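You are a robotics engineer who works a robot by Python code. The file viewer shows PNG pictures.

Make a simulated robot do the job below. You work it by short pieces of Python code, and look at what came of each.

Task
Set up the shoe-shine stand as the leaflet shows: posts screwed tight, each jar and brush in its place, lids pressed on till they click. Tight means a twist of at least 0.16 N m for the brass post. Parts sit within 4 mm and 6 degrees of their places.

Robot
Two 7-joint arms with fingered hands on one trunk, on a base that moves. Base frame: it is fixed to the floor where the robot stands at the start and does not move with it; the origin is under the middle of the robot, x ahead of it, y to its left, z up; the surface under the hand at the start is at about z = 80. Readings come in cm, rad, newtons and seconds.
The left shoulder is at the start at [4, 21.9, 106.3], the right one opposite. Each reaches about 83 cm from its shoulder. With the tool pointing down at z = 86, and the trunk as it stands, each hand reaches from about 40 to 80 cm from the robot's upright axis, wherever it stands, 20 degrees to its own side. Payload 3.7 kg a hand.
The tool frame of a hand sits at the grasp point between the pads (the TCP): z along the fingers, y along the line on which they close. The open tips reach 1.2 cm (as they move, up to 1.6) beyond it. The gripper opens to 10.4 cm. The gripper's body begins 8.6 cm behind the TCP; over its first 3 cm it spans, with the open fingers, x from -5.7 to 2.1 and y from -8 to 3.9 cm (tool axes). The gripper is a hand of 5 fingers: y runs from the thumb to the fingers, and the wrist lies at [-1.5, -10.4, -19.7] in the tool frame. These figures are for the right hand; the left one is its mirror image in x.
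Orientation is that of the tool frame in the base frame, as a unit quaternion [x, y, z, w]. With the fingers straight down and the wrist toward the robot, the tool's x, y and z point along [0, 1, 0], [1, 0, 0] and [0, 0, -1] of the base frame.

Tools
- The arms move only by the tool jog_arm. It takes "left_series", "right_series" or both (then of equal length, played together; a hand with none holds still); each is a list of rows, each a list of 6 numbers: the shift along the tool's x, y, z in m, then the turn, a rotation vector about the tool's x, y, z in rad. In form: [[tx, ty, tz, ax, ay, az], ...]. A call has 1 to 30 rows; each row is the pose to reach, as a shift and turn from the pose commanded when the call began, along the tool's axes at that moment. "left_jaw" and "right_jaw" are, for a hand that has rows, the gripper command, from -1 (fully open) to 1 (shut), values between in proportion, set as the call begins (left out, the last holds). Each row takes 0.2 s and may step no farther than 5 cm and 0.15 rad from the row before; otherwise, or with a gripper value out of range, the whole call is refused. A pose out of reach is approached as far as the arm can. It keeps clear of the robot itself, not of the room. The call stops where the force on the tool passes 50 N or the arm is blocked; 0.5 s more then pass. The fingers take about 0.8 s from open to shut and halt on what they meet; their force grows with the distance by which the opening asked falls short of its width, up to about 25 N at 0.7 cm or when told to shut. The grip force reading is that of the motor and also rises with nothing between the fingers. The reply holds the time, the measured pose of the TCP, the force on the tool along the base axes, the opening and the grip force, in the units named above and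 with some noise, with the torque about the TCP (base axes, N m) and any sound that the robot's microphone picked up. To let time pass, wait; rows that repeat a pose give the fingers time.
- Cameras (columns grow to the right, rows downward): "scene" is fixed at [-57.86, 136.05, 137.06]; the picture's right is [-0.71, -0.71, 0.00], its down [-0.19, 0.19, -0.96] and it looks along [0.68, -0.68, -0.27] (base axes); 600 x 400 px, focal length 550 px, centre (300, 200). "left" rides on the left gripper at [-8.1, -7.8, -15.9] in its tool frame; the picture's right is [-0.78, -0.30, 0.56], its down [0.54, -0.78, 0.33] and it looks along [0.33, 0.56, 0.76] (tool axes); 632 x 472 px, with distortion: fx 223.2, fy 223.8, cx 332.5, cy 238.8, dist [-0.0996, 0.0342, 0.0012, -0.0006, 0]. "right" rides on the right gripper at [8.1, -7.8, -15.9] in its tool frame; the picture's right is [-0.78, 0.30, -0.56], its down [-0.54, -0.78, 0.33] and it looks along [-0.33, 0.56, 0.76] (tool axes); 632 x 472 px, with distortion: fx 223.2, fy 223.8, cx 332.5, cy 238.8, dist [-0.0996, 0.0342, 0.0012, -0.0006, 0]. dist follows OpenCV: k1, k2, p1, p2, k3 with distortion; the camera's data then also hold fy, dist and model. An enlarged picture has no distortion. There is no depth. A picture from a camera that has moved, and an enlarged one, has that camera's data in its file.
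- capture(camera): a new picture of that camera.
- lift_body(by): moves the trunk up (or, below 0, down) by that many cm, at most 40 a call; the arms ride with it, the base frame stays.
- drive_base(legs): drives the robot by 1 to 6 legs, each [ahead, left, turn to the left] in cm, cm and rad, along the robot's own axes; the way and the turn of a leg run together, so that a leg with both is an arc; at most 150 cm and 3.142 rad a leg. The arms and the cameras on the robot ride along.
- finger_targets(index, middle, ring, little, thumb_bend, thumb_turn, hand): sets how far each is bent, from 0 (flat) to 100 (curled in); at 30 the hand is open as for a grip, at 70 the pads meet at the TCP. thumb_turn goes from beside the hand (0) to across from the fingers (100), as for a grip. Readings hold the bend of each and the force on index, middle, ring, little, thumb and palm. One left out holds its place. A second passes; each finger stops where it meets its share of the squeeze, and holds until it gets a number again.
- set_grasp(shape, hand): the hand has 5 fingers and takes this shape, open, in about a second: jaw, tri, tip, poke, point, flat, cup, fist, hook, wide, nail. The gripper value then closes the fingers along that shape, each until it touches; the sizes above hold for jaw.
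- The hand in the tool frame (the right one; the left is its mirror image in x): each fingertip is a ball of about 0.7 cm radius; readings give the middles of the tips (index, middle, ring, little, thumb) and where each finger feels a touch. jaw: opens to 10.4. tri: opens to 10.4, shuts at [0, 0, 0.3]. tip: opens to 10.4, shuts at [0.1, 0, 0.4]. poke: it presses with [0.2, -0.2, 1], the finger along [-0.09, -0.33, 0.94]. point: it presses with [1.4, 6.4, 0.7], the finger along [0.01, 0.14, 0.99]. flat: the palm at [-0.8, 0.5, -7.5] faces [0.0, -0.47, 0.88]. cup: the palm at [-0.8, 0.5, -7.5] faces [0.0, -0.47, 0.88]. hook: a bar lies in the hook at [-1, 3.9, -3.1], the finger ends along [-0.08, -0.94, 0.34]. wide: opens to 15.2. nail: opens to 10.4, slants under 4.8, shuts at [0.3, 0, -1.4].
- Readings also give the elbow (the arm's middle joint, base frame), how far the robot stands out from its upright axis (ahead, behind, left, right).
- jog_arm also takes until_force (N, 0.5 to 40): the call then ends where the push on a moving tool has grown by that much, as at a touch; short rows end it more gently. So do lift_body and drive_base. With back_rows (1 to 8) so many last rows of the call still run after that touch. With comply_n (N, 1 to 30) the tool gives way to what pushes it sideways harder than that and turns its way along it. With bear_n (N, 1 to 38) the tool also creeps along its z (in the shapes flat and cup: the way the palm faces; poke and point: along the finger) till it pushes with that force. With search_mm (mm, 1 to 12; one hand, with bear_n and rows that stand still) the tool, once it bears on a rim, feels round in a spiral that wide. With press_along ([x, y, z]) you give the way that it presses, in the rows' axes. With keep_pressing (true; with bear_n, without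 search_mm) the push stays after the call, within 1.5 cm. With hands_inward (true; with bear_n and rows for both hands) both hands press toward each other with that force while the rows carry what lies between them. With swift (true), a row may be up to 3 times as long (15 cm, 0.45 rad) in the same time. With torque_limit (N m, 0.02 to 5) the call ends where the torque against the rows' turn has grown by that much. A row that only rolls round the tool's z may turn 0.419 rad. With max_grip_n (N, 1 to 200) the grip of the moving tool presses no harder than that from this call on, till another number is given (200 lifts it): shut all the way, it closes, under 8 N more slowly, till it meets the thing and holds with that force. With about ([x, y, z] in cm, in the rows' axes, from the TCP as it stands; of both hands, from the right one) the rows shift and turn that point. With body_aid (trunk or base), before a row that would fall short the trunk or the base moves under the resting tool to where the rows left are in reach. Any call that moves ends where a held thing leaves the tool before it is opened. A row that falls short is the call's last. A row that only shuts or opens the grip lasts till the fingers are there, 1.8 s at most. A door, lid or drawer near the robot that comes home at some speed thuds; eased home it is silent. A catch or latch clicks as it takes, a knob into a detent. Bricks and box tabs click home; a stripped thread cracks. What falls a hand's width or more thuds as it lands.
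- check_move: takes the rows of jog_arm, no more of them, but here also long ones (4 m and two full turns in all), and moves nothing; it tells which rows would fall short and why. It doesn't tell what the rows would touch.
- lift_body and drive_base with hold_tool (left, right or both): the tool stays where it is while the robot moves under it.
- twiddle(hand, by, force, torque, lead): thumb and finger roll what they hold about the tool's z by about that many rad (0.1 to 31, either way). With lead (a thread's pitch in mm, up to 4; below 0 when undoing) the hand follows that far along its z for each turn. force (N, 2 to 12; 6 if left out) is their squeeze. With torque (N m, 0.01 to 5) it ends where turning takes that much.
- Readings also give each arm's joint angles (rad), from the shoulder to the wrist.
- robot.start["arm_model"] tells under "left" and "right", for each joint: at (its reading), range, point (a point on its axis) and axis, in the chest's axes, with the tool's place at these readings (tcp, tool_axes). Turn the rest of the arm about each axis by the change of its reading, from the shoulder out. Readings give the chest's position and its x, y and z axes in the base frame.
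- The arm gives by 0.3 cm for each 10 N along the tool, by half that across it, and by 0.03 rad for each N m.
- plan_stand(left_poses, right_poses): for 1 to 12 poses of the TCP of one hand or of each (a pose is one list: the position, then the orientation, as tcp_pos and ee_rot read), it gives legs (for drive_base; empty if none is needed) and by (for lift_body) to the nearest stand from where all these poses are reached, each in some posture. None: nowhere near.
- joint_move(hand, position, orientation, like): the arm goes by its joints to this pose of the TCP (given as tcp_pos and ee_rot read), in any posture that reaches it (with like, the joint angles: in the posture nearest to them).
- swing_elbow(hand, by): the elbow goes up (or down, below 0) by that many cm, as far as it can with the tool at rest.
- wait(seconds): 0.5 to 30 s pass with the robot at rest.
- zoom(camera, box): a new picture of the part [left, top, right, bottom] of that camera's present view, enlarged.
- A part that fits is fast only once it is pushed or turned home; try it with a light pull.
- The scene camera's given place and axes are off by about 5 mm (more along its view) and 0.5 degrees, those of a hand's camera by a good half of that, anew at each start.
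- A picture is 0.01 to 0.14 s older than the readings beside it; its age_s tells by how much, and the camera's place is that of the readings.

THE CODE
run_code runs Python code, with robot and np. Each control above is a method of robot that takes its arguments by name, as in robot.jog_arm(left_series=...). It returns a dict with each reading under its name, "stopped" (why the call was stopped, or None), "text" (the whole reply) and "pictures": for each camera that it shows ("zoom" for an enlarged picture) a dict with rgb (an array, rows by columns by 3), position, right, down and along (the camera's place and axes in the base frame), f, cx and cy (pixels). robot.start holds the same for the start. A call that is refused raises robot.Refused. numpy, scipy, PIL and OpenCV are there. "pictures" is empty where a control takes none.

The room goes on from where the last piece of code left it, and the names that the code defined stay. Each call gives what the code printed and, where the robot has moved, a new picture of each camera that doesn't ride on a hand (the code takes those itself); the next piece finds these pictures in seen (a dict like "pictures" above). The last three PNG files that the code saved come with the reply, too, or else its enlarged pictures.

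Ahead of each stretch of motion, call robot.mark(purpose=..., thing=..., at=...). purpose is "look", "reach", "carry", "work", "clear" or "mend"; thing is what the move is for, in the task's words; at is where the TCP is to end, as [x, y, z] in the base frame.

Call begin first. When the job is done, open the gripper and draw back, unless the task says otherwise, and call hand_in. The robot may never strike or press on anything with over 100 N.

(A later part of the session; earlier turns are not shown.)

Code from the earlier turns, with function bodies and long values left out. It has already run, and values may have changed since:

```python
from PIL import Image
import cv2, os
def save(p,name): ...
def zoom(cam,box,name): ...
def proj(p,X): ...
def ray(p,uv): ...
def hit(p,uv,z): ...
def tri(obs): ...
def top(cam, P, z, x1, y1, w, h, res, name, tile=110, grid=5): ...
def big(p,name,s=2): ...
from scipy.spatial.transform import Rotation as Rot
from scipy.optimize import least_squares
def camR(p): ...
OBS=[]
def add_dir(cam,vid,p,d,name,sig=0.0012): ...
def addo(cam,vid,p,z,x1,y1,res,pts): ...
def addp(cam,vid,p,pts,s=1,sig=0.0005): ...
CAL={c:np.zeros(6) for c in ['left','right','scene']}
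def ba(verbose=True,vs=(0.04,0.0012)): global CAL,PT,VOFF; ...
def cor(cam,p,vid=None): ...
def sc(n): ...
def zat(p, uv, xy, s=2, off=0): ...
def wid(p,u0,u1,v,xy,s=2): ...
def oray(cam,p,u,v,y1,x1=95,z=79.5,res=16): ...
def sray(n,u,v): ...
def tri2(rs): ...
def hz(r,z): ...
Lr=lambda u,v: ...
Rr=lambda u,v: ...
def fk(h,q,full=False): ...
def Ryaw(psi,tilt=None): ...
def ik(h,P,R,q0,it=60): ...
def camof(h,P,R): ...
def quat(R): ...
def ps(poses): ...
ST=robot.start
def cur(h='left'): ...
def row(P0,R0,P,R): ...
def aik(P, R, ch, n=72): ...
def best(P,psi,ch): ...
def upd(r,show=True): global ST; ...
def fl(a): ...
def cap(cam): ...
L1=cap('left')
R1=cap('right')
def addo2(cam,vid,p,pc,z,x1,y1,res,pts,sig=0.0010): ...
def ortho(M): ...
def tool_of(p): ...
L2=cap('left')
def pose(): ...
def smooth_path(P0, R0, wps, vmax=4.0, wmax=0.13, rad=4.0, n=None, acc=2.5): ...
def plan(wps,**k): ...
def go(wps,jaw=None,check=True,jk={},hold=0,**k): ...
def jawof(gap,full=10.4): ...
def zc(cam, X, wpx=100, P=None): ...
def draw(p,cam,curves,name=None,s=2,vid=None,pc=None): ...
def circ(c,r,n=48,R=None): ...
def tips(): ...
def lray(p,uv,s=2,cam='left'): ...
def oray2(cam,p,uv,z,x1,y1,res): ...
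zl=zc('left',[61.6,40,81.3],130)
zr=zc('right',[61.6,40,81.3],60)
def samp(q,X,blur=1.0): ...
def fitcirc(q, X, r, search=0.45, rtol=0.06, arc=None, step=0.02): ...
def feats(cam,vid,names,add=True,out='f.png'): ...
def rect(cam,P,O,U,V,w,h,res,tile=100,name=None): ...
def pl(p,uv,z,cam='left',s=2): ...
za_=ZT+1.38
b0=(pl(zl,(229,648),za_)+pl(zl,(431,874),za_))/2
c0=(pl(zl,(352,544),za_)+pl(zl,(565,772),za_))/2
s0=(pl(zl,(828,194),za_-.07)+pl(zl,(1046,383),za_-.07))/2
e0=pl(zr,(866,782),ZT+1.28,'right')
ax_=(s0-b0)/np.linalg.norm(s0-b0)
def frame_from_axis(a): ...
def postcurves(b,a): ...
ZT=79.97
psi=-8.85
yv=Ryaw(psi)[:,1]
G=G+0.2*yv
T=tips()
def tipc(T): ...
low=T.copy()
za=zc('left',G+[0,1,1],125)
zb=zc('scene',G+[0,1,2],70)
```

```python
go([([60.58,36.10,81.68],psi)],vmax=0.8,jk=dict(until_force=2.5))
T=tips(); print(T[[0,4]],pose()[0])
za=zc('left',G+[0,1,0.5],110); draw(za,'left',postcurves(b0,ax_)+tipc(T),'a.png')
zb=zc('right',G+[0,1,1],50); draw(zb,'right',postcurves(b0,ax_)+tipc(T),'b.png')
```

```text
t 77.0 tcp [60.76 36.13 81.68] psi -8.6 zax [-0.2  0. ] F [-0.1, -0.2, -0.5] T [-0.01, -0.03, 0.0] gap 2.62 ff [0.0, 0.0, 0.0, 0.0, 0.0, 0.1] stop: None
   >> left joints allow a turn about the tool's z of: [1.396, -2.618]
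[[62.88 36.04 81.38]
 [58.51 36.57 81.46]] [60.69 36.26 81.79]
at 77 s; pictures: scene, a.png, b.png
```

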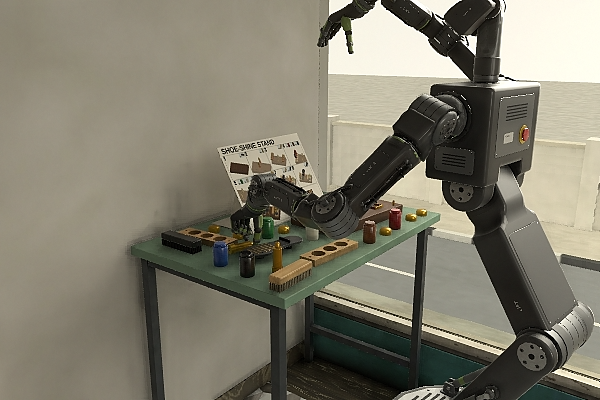

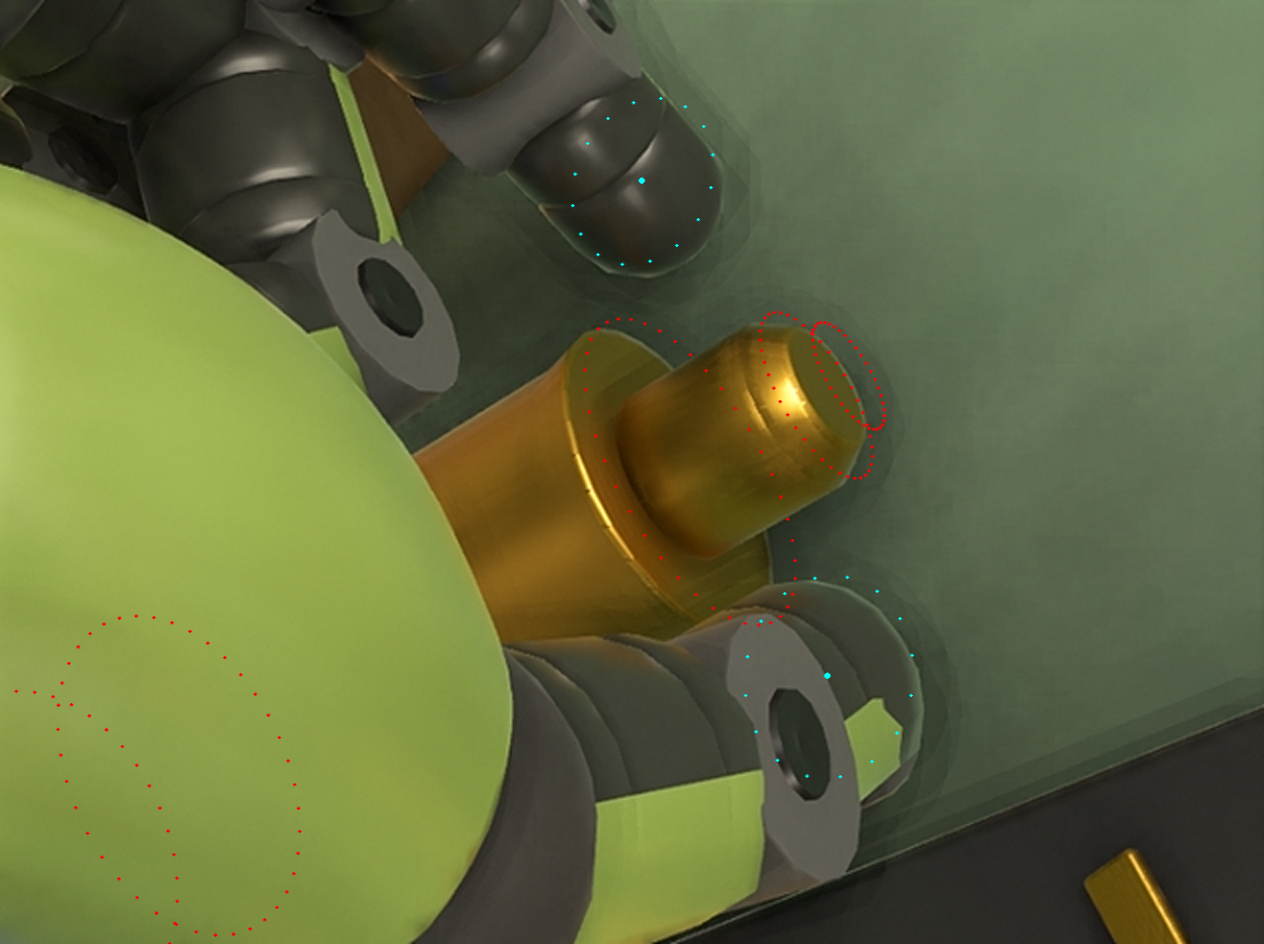

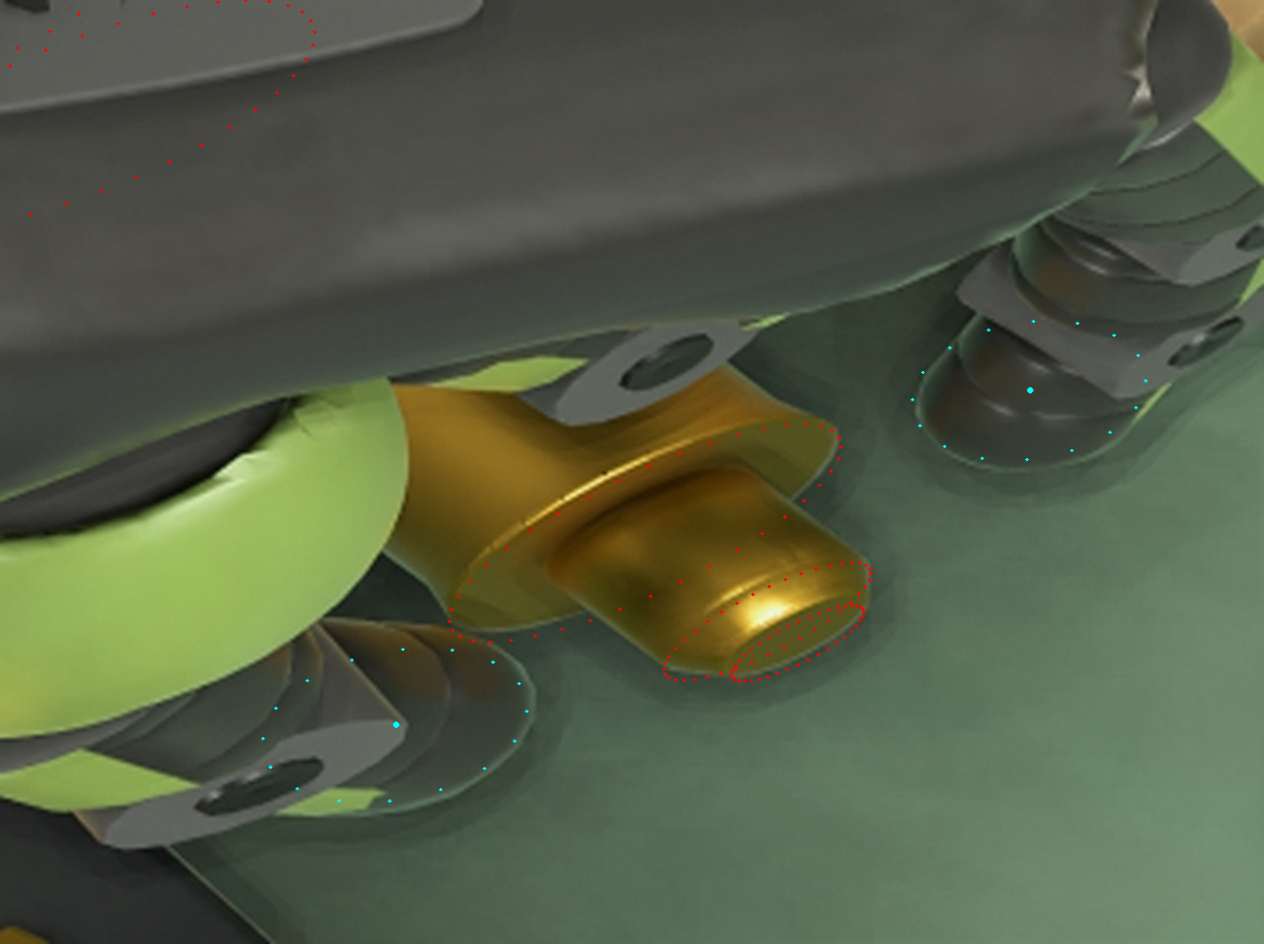

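```python
def rel(dps,jaw=None,dpsi=None,**jk):
    # rows given as base-frame shifts (cm) from the commanded pose, and yaw (deg)
    R=pose()[1]; rows=[]
    for i,d in enumerate(dps):
        a=0 if dpsi is None else np.radians(dpsi[i]); rows.append(fl(np.r_[R.T@np.asarray(d,float)/100,R.T@np.array([0,0,a])]))
    k=dict(left_series=rows,**jk)
    if jaw is not None: k['left_jaw']=float(jaw)
    return upd(robot.jog_arm(**k))
d=0.2*ax_+[-0.1,0,-0.1]
rel([d,d,d,d],jaw=1,max_grip_n=6)
print(ST['text'])
T=tips(); print(T[[0,4]],pose()[0])
za=zc('left',G+[0,1,0.5],110); draw(za,'left',postcurves(b0,ax_)+tipc(T),'a.png')
zb=zc('right',G+[0,1,1],50); draw(zb,'right',postcurves(b0,ax_)+tipc(T),'b.png')
```

```text
t 78.2 tcp [60.6  35.98 81.5 ] psi -8.6 zax [-0.2  0. ] F [0.4, -1.1, -0.1] T [0.06, 0.01, 0.03] gap 0.98 ff [6.0, 0.0, 0.1, 0.0, 5.9, 0.0] stop: None
   >> left joints allow a turn about the tool's z of: [1.571, -2.618]
clock: 78.2
left_tcp_pos: [60.6, 35.98, 81.5]
left_ee_rot: [0.758, 0.652, -0.001, -0.001]
left_contact_force: [0.4, -1.1, -0.1]
left_mean force: [-0.23, -0.21, 0.13]
left_wrist_torque: [0.06, 0.01, 0.03]
left_finger_gap: 0.98
left_grip_force: 6.3
left_shape: tip
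left_bend: [67.0, 94.0, 97.0, 98.0, 66.0, 100.0]
left_finger forces: [6.0, 0.0, 0.1, 0.0, 5.9, 0.0]
left_fingertips: [[-0.11, 1.13, 0.38], [0.95, -0.39, -5.02], [2.46, -0.67, -5.85], [3.59, -0.77, -6.4], [-0.03, -1.29, 0.32]]
left_touch: [[-0.07, 0.65, 0.3], -, -, -, [0.01, -0.82, 0.23]]
left_joint angles: [0.375, 0.757, -0.339, 1.506, 0.778, -1.018, 0.058]
left_elbow: [21.52, 43.23, 100.21]
right_tcp_pos: [59.5, 1.08, 137.95]
right_ee_rot: [0.668, 0.738, 0.068, 0.065]
right_contact_force: [0.4, 0.5, -0.7]
right_mean force: [-0.03, 0.14, 0.08]
right_wrist_torque: [0.02, -0.01, -0.01]
right_finger_gap: 10.35
right_grip_force: 0.0
right_shape: jaw
right_bend: [30.0, 30.0, 30.0, 30.0, 30.0, 97.0]
right_finger forces: [0.0, 0.0, 0.0, 0.1, 0.0, 0.0]
right_fingertips: [[0.7, 5.79, 0.31], [-1.12, 5.89, 0.4], [-2.78, 5.91, 0.03], [-4.38, 5.67, -1.91], [-0.02, -5.85, 0.17]]
right_joint angles: [2.211, 0.173, -1.335, 1.211, -1.784, 1.628, -2.206]
right_elbow: [36.07, -25.57, 140.56]
left joints allow a turn about the tool's z of: [1.571, -2.618]
trunk travel left (down, up): [-45.0, 2.1]
robot x, y, heading: [6.59, -0.39, -0.001]
stands out: [60.0, 30.5, 50.7, 32.5]
chest position: [7.31, 0.25, 121.4]
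chest axes: [[1.0, -0.0008, -0.0025], [0.0008, 1.0, -0.0017], [0.0025, 0.0017, 1.0]]
[[61.72 35.72 81.17]
 [59.34 36.17 81.24]] [60.62 36.   81.55]
at 78 s; pictures: scene, a.png, b.png
```

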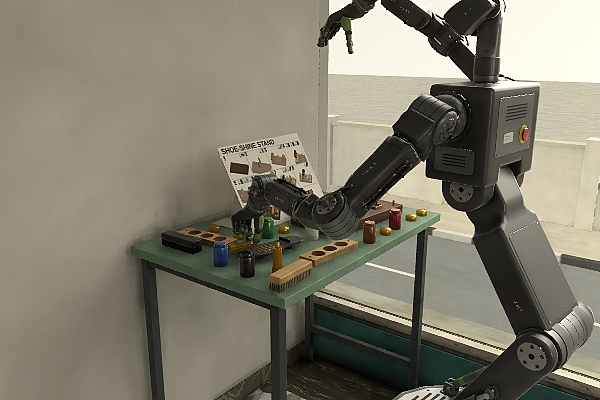

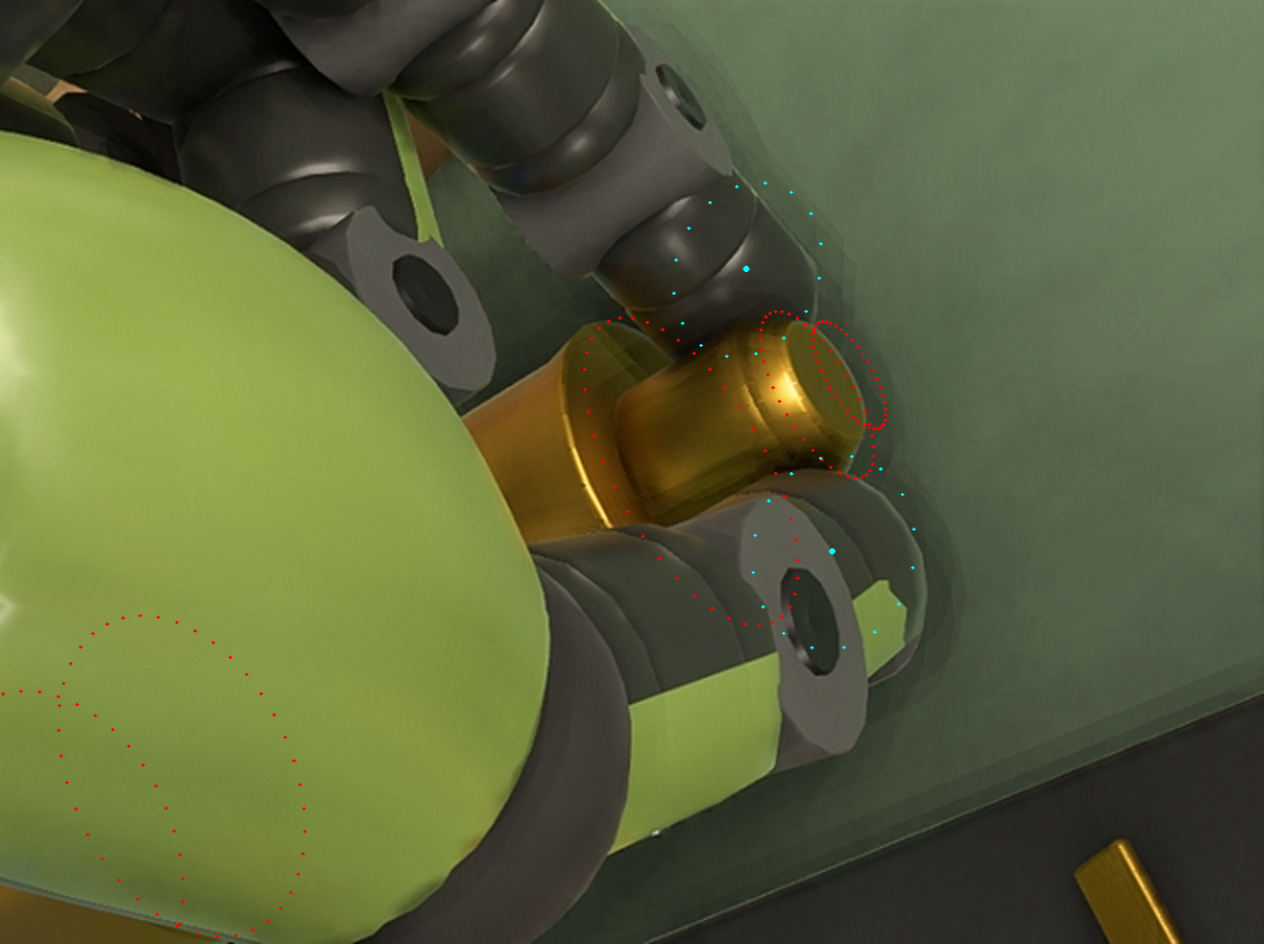

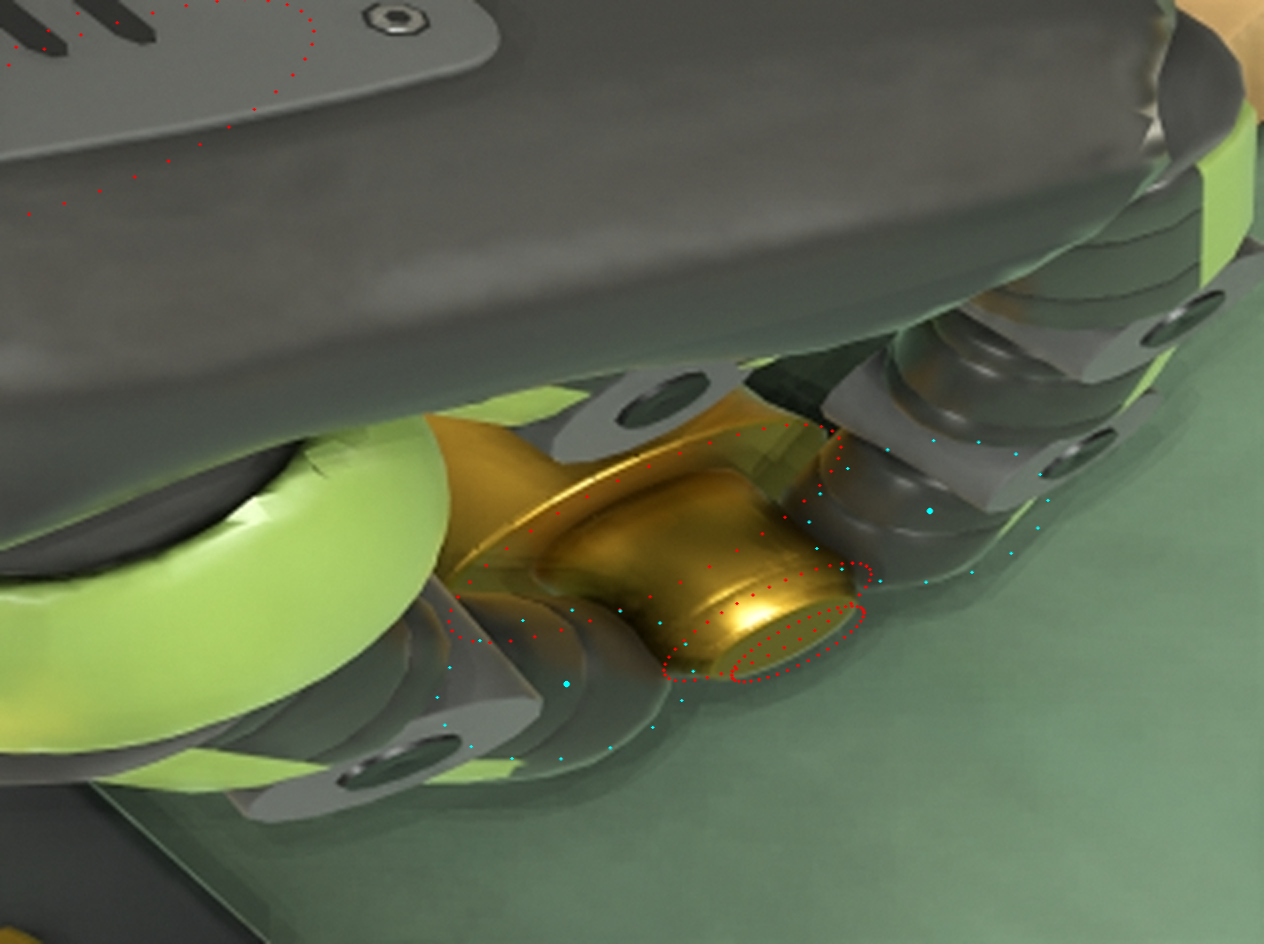

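```python
ah=np.array([ax_[0],ax_[1],0]);ah/=np.linalg.norm(ah); RA_=7.95
def arcp(th): return RA_*(np.cos(np.radians(th))*ah+np.sin(np.radians(th))*np.array([0,0,1.]))
ths=[11,14,19,25,31,37,43,49,54,58,60,60,60]
rel([arcp(t)-arcp(9.4) for t in ths]); print(ST['left_mean force'],ST['left_touch'])
P,R=pose()
za=zc('left',P+[0,2,-2],150); big(za,'a.png'); zb=zc('scene',P+[0,1,-2],70); big(zb,'b.png')
```

```text
t 80.9 tcp [61.22 39.75 87.19] psi -8.8 zax [-0.1 -0.1] F [0.3, -0.3, -1.5] T [-0.06, 0.02, -0.04] gap 0.93 ff [6.7, 0.1, 0.1, 0.0, 5.5, 0.0] stop: None
   >> left joints allow a turn about the tool's z of: [1.396, -2.618]
[0.1, -0.28, -1.04] [[0.02, 0.78, 0.59], None, None, None, [0.1, -0.8, 0.22]]
at 81 s; pictures: scene, a.png, b.png
```

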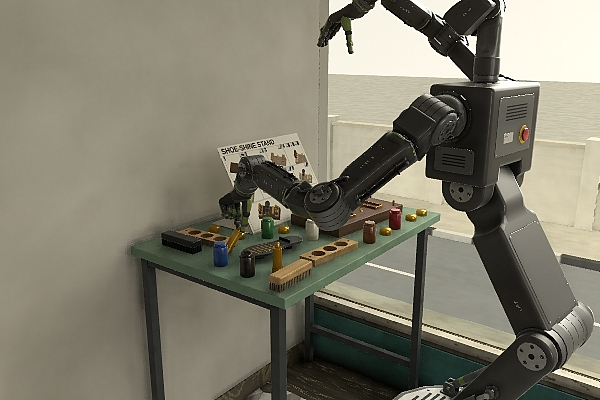

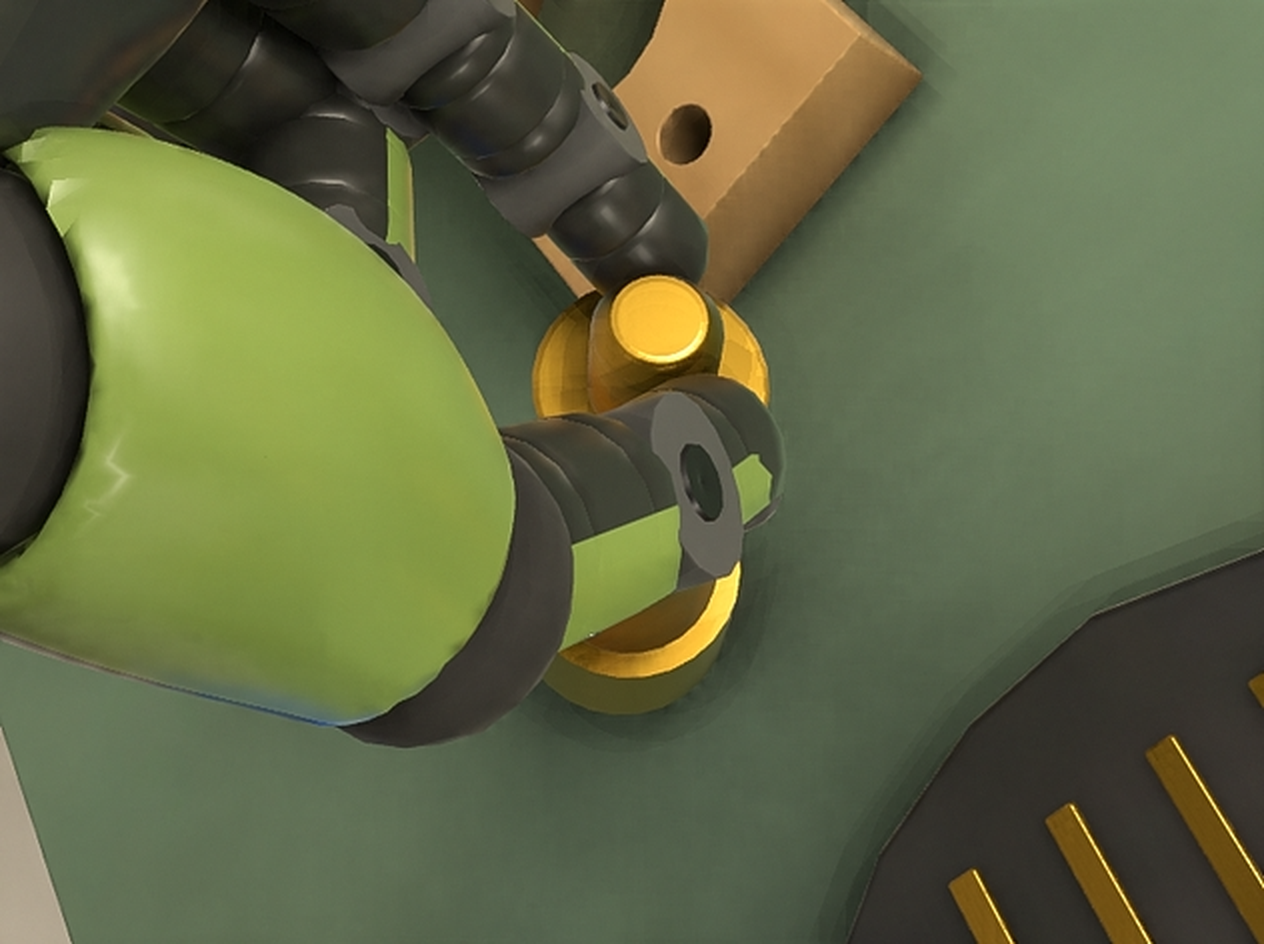

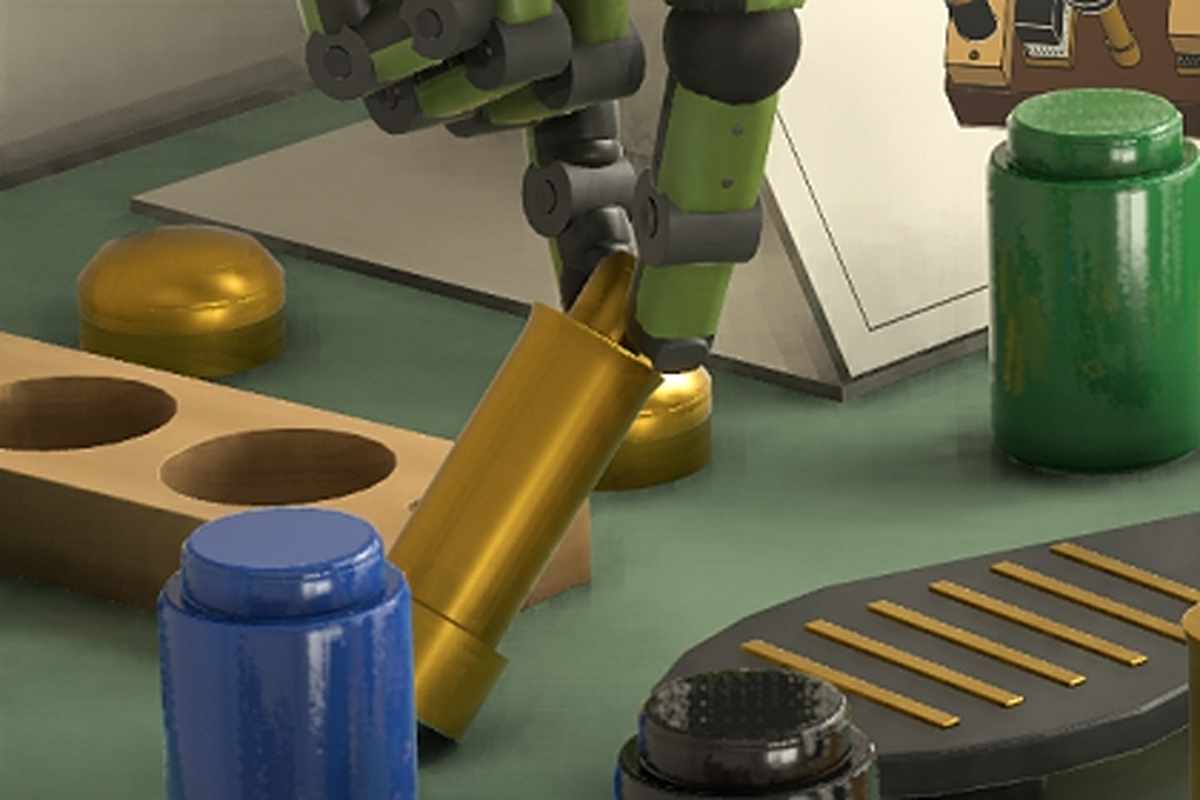

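```python
def fitaxis(items,b,a,fixed_axis=False,zfix=None):
    # items: (kind,(o,d),h,r): 'c' ray meets circle (h,r); 's' ray tangent to cylinder r; 'p' ray meets axis point h
    def unpack(x):
        aa=a if fixed_axis else Rot.from_rotvec(frame_from_axis(a)[:,:2]@x[3:5]).apply(a); return x[:3],aa
    def f(x):
        bb,aa=unpack(x); out=[]; F=frame_from_axis(aa)
        for kind,(o,d),h,r in items:
            if kind=='s': n=np.cross(d,aa); out.append(abs((o-bb)@n)/np.linalg.norm(n)-r)
            elif kind=='p': out+=list(np.cross(bb+h*aa-o,d))
            else: out.append(np.linalg.norm(np.cross(circ(bb+h*aa,r,720,F)-o,d),axis=1).min())
        if zfix is not None: out.append((bb[2]-zfix)*5)
        return np.r_[out,x[3:5]*1e-3]
    s=least_squares(f,np.r_[b,0,0],diff_step=None,x_scale=[1,1,1,.1,.1]); return (*unpack(s.x),s.fun[:-2])
Lz=lambda u,v:lray(za,(u,v)); Sz=lambda u,v:lray(zb,(u,v),cam='scene')
it=[('p',Lz(660,320),8.5,0),('c',Lz(533,375),7,1.3),('c',Lz(769,385),7,1.3),('c',Lz(620,713),0,1.45),('c',Lz(560,685),0,1.45),('c',Lz(625,678),1.6,1.45),('c',Lz(740,590),1.6,1.45),
    ('s',Sz(450,455),0,1.2),('s',Sz(575,508),0,1.2),('s',Sz(400,540),0,1.2),('s',Sz(510,615),0,1.2),('c',Sz(456,742),0,1.45),('c',Sz(508,660),1.6,1.45),('c',Sz(536,303),7,1.3)]
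b1,a1,res=fitaxis(it,np.array([61.5,44.7,80.9]),np.array([-.1,-.6,.79])/np.linalg.norm([-.1,-.6,.79])); print(b1,a1,res)
hz_=np.array([a1[0],a1[1],0]);hz_/=np.linalg.norm(hz_); E=b1+1.45*(hz_*a1[2]-np.array([0,0,1])*np.hypot(a1[0],a1[1])); print('edge',E)
pin=P+R@np.array([0.05,-0.05,0.38]); print('pinch axial',(pin-b1)@a1,'off',np.cross(pin-b1,a1))
draw(za,'left',postcurves(b1,a1),'a.png');draw(zb,'scene',postcurves(b1,a1),'b.png')
```

```text
[61.77 45.01 80.77] [-0.08 -0.63  0.77] [-0.02  0.02  0.    0.02  0.02  0.02  0.06  0.05  0.09 -0.02 -0.12 -0.04 -0.13  0.    0.01  0.  ]
edge [61.63 43.89 79.85]
pinch axial 8.027058212994142 off [-0.27  0.04  0.  ]
at 81 s; pictures: a.png, b.png
```

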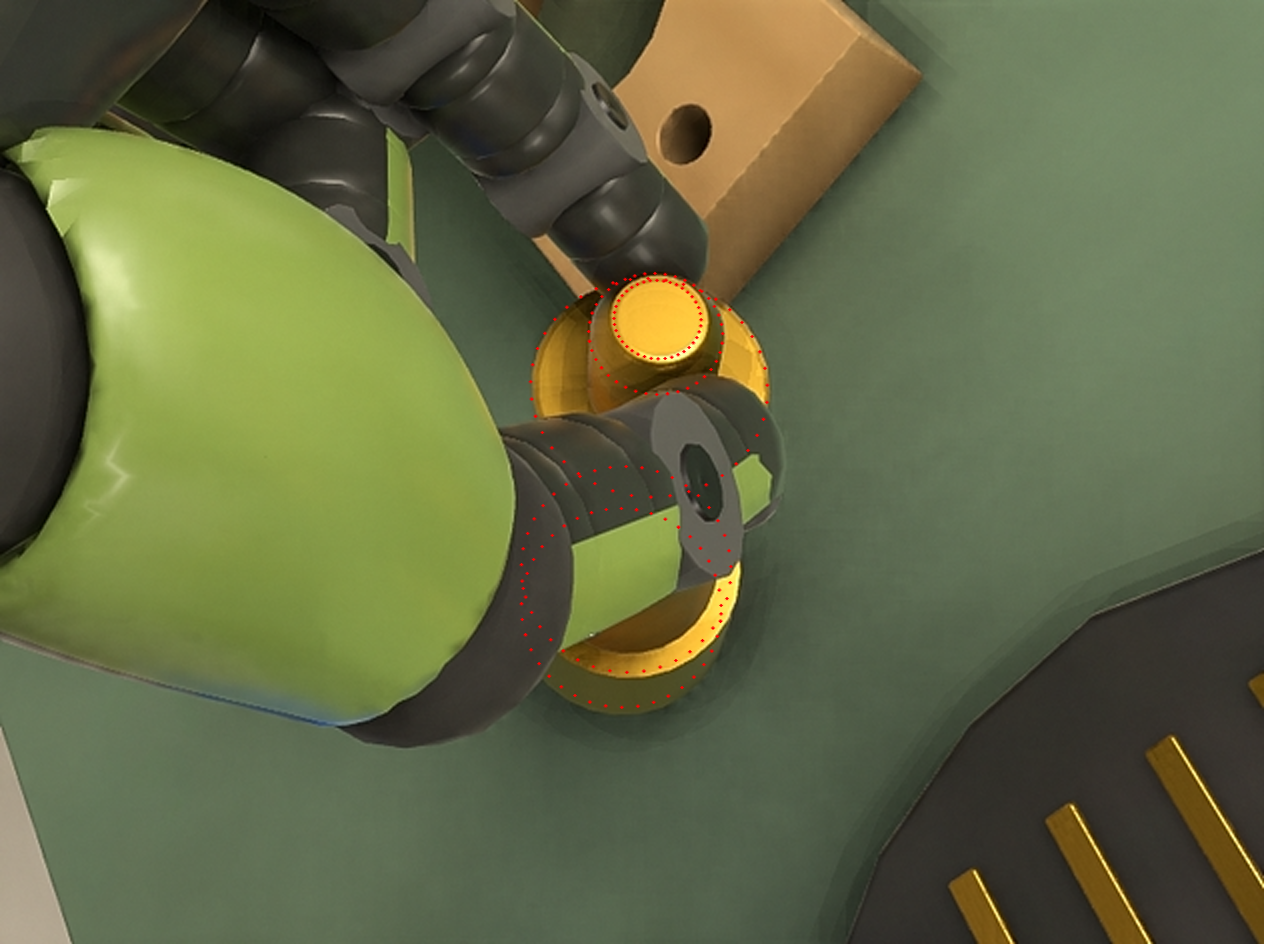

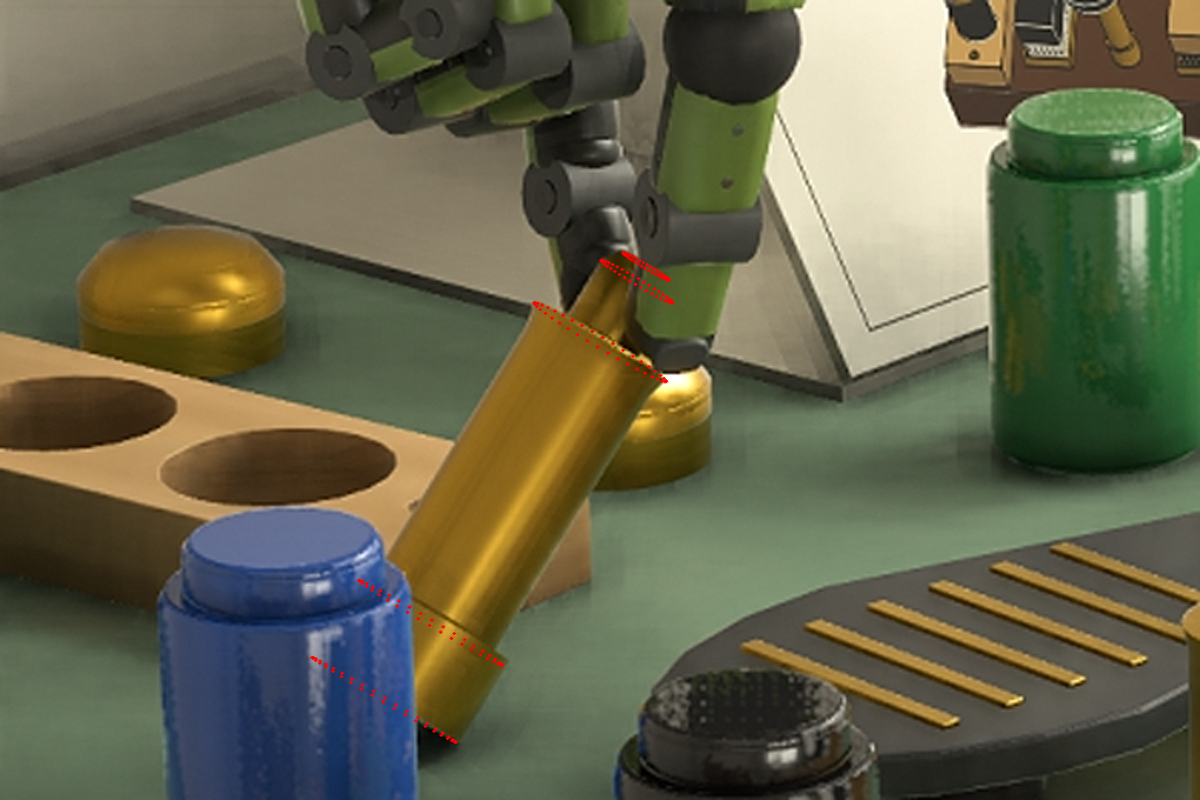

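```python
v=pin-E; r0=np.linalg.norm(v); th0=np.degrees(np.arcsin(v[2]/r0)); ah=np.array([v[0],v[1],0]);ah/=np.linalg.norm(ah); ah=(ah+hz_)/np.linalg.norm(ah+hz_); print(r0,th0,ah)
ths=[62,66,72,78,84,90,95,99,100.5,100.5,100.5]
ds=[E+(r0-0.08*min(1,i/5))*(np.cos(np.radians(t))*ah+np.sin(np.radians(t))*np.array([0,0,1.]))-pin for i,t in enumerate(ths)]
rel(ds); print(ST['left_mean force'],ST['left_touch'])
P,R=pose();print(P)
za=zc('left',P+[0,0,-3.5],125); zb=zc('scene',P+[0,0,-3],70)
b2=np.array([P[0],P[1],ZT]); up=np.array([0,0,1.])
draw(za,'left',postcurves(b2,up),'a.png');draw(zb,'scene',postcurves(b2,up),'b.png')
```

```text
8.112986596505003 59.02810522216123 [-0.13 -0.99  0.  ]
t 83.6 tcp [62.05 45.38 88.32] psi -8.8 zax [-0.1  0.1] F [-0.1, -0.4, 1.7] T [-0.01, -0.05, -0.01] gap 0.93 ff [6.1, 0.0, 0.0, 0.0, 5.3, 0.0] stop: None
   >> left joints allow a turn about the tool's z of: [1.047, -2.443]
[-0.26, -0.62, 2.22] [[0.07, 0.74, 0.76], None, None, None, [0.15, -0.78, 0.36]]
[61.95 45.27 88.28]
at 84 s; pictures: scene, a.png, b.png
```

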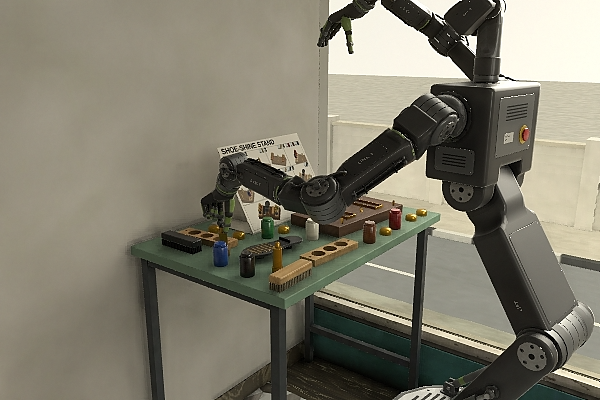

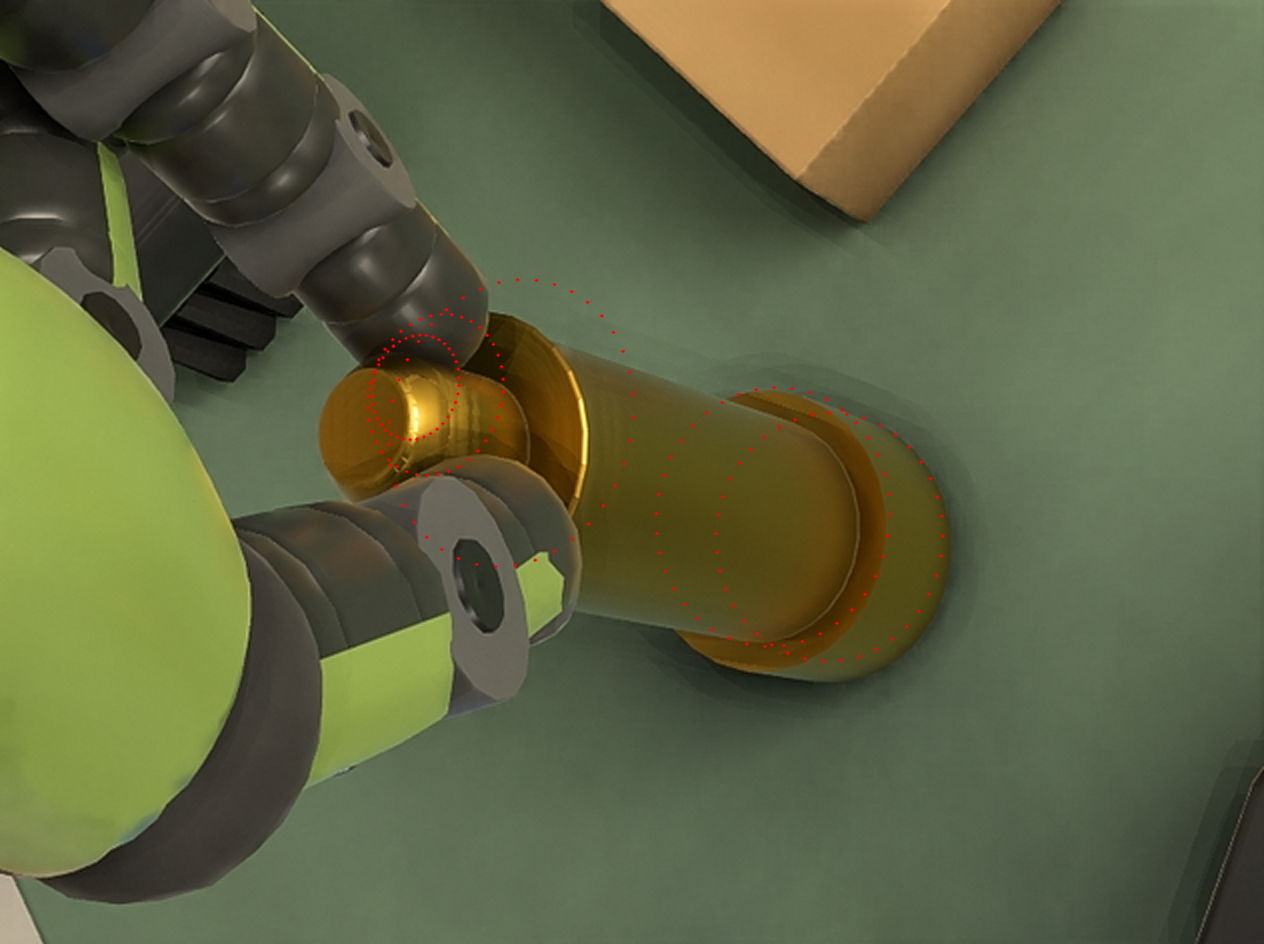

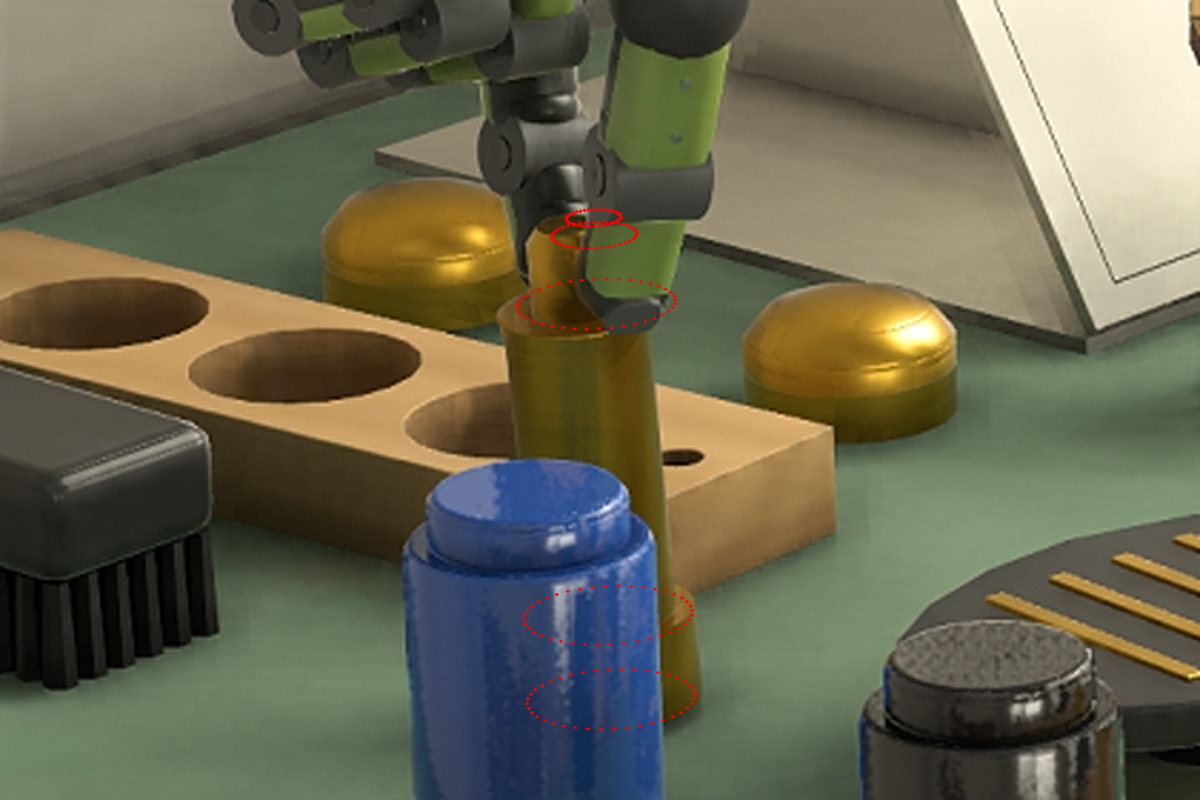

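```python
print(ST['left_fingertips'])
d=np.array([0,0,0.15])
rel([d,d],jaw=jawof(3.0)); 
P,R=pose();T=tips();print(P,ST['left_fingertips'])
za=zc('left',P+[0,0,-3.5],125); zb=zc('scene',P+[0,0,-3],70)
b2=np.array([P[0],P[1],ZT])
draw(za,'left',postcurves(b2,up)+tipc(T),'a.png');draw(zb,'scene',postcurves(b2,up)+tipc(T),'b.png')
```

```text
[[-0.06, 0.97, 0.37], [0.9, -0.28, -5.54], [2.46, -0.53, -6.32], [3.59, -0.57, -6.82], [-0.03, -1.29, 0.32]]
t 84.5 tcp [61.89 45.43 88.22] psi -8.6 zax [-0.2  0. ] F [0.0, 0.2, 0.8] T [-0.04, 0.01, -0.01] gap 2.78 ff [0.1, 0.1, 0.0, 0.1, 0.0, 0.0] stop: None
   >> left joints allow a turn about the tool's z of: [1.047, -2.443]
[61.82 45.39 88.34] [[-0.01, 2.19, 0.41], [0.79, -0.43, -5.15], [2.49, -0.47, -6.09], [3.71, -0.71, -6.75], [0.04, -2.34, 0.31]]
at 85 s; pictures: scene, a.png, b.png
```

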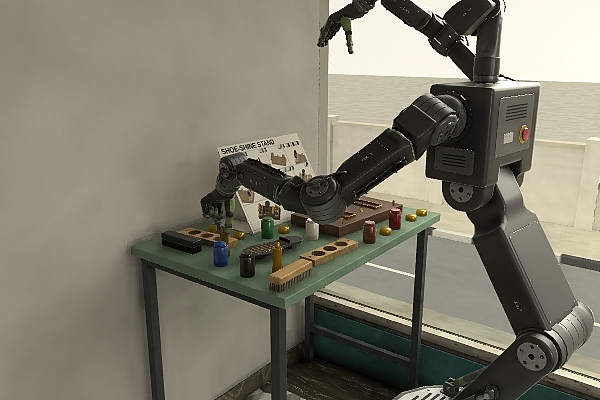

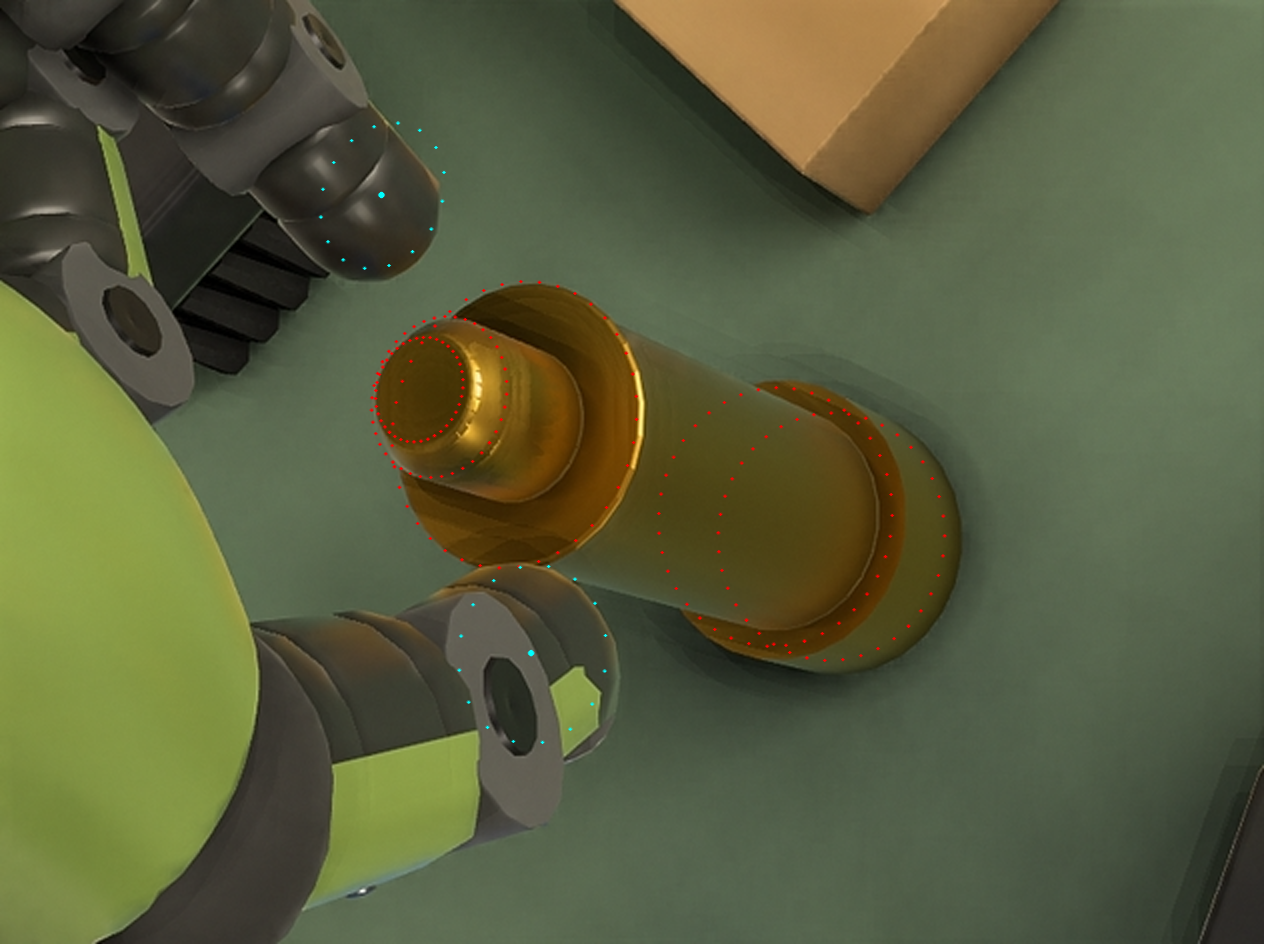

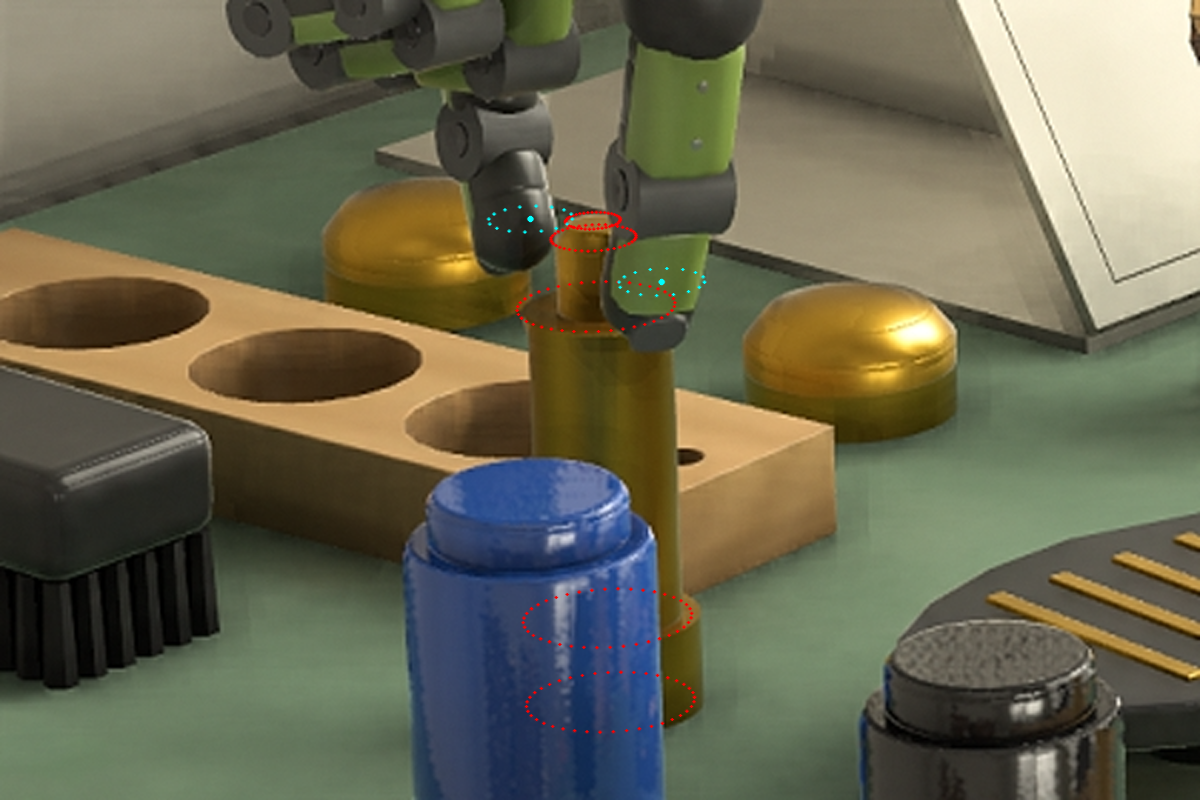

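```python
robot.mark(purpose='reach',thing='brass post (first)',at=fl(P))
d=R@np.array([-0.22,0.05,-0.05])
rel([d,d,d,d],jaw=1,max_grip_n=7); print(ST['left_fingertips'][0],ST['left_fingertips'][4],ST['left_touch'],ST['left_mean force'])
P,R=pose();T=tips();print(P)
za=zc('left',P+[0,0,-3.5],125); zb=zc('scene',P+[0,0,-3],70)
b2=np.array([P[0],P[1],ZT])
draw(za,'left',postcurves(b2,up)+tipc(T),'a.png');draw(zb,'scene',postcurves(b2,up)+tipc(T),'b.png')
```

```text
t 85.9 tcp [61.83 45.24 88.15] psi -8.8 zax [-0.2  0. ] F [0.6, -0.4, -0.6] T [-0.01, -0.01, -0.02] gap 0.92 ff [6.1, 0.1, 0.0, 0.1, 5.6, 0.0] stop: None
   >> left joints allow a turn about the tool's z of: [1.047, -2.443]
[-0.21, 0.96, 0.42] [-0.04, -1.52, 0.4] [[-0.07, 0.52, 0.45], None, None, None, [-0.11, -0.91, 0.29]] [0.02, 0.06, 0.27]
[61.87 45.31 88.24]
at 86 s; pictures: scene, a.png, b.png
```

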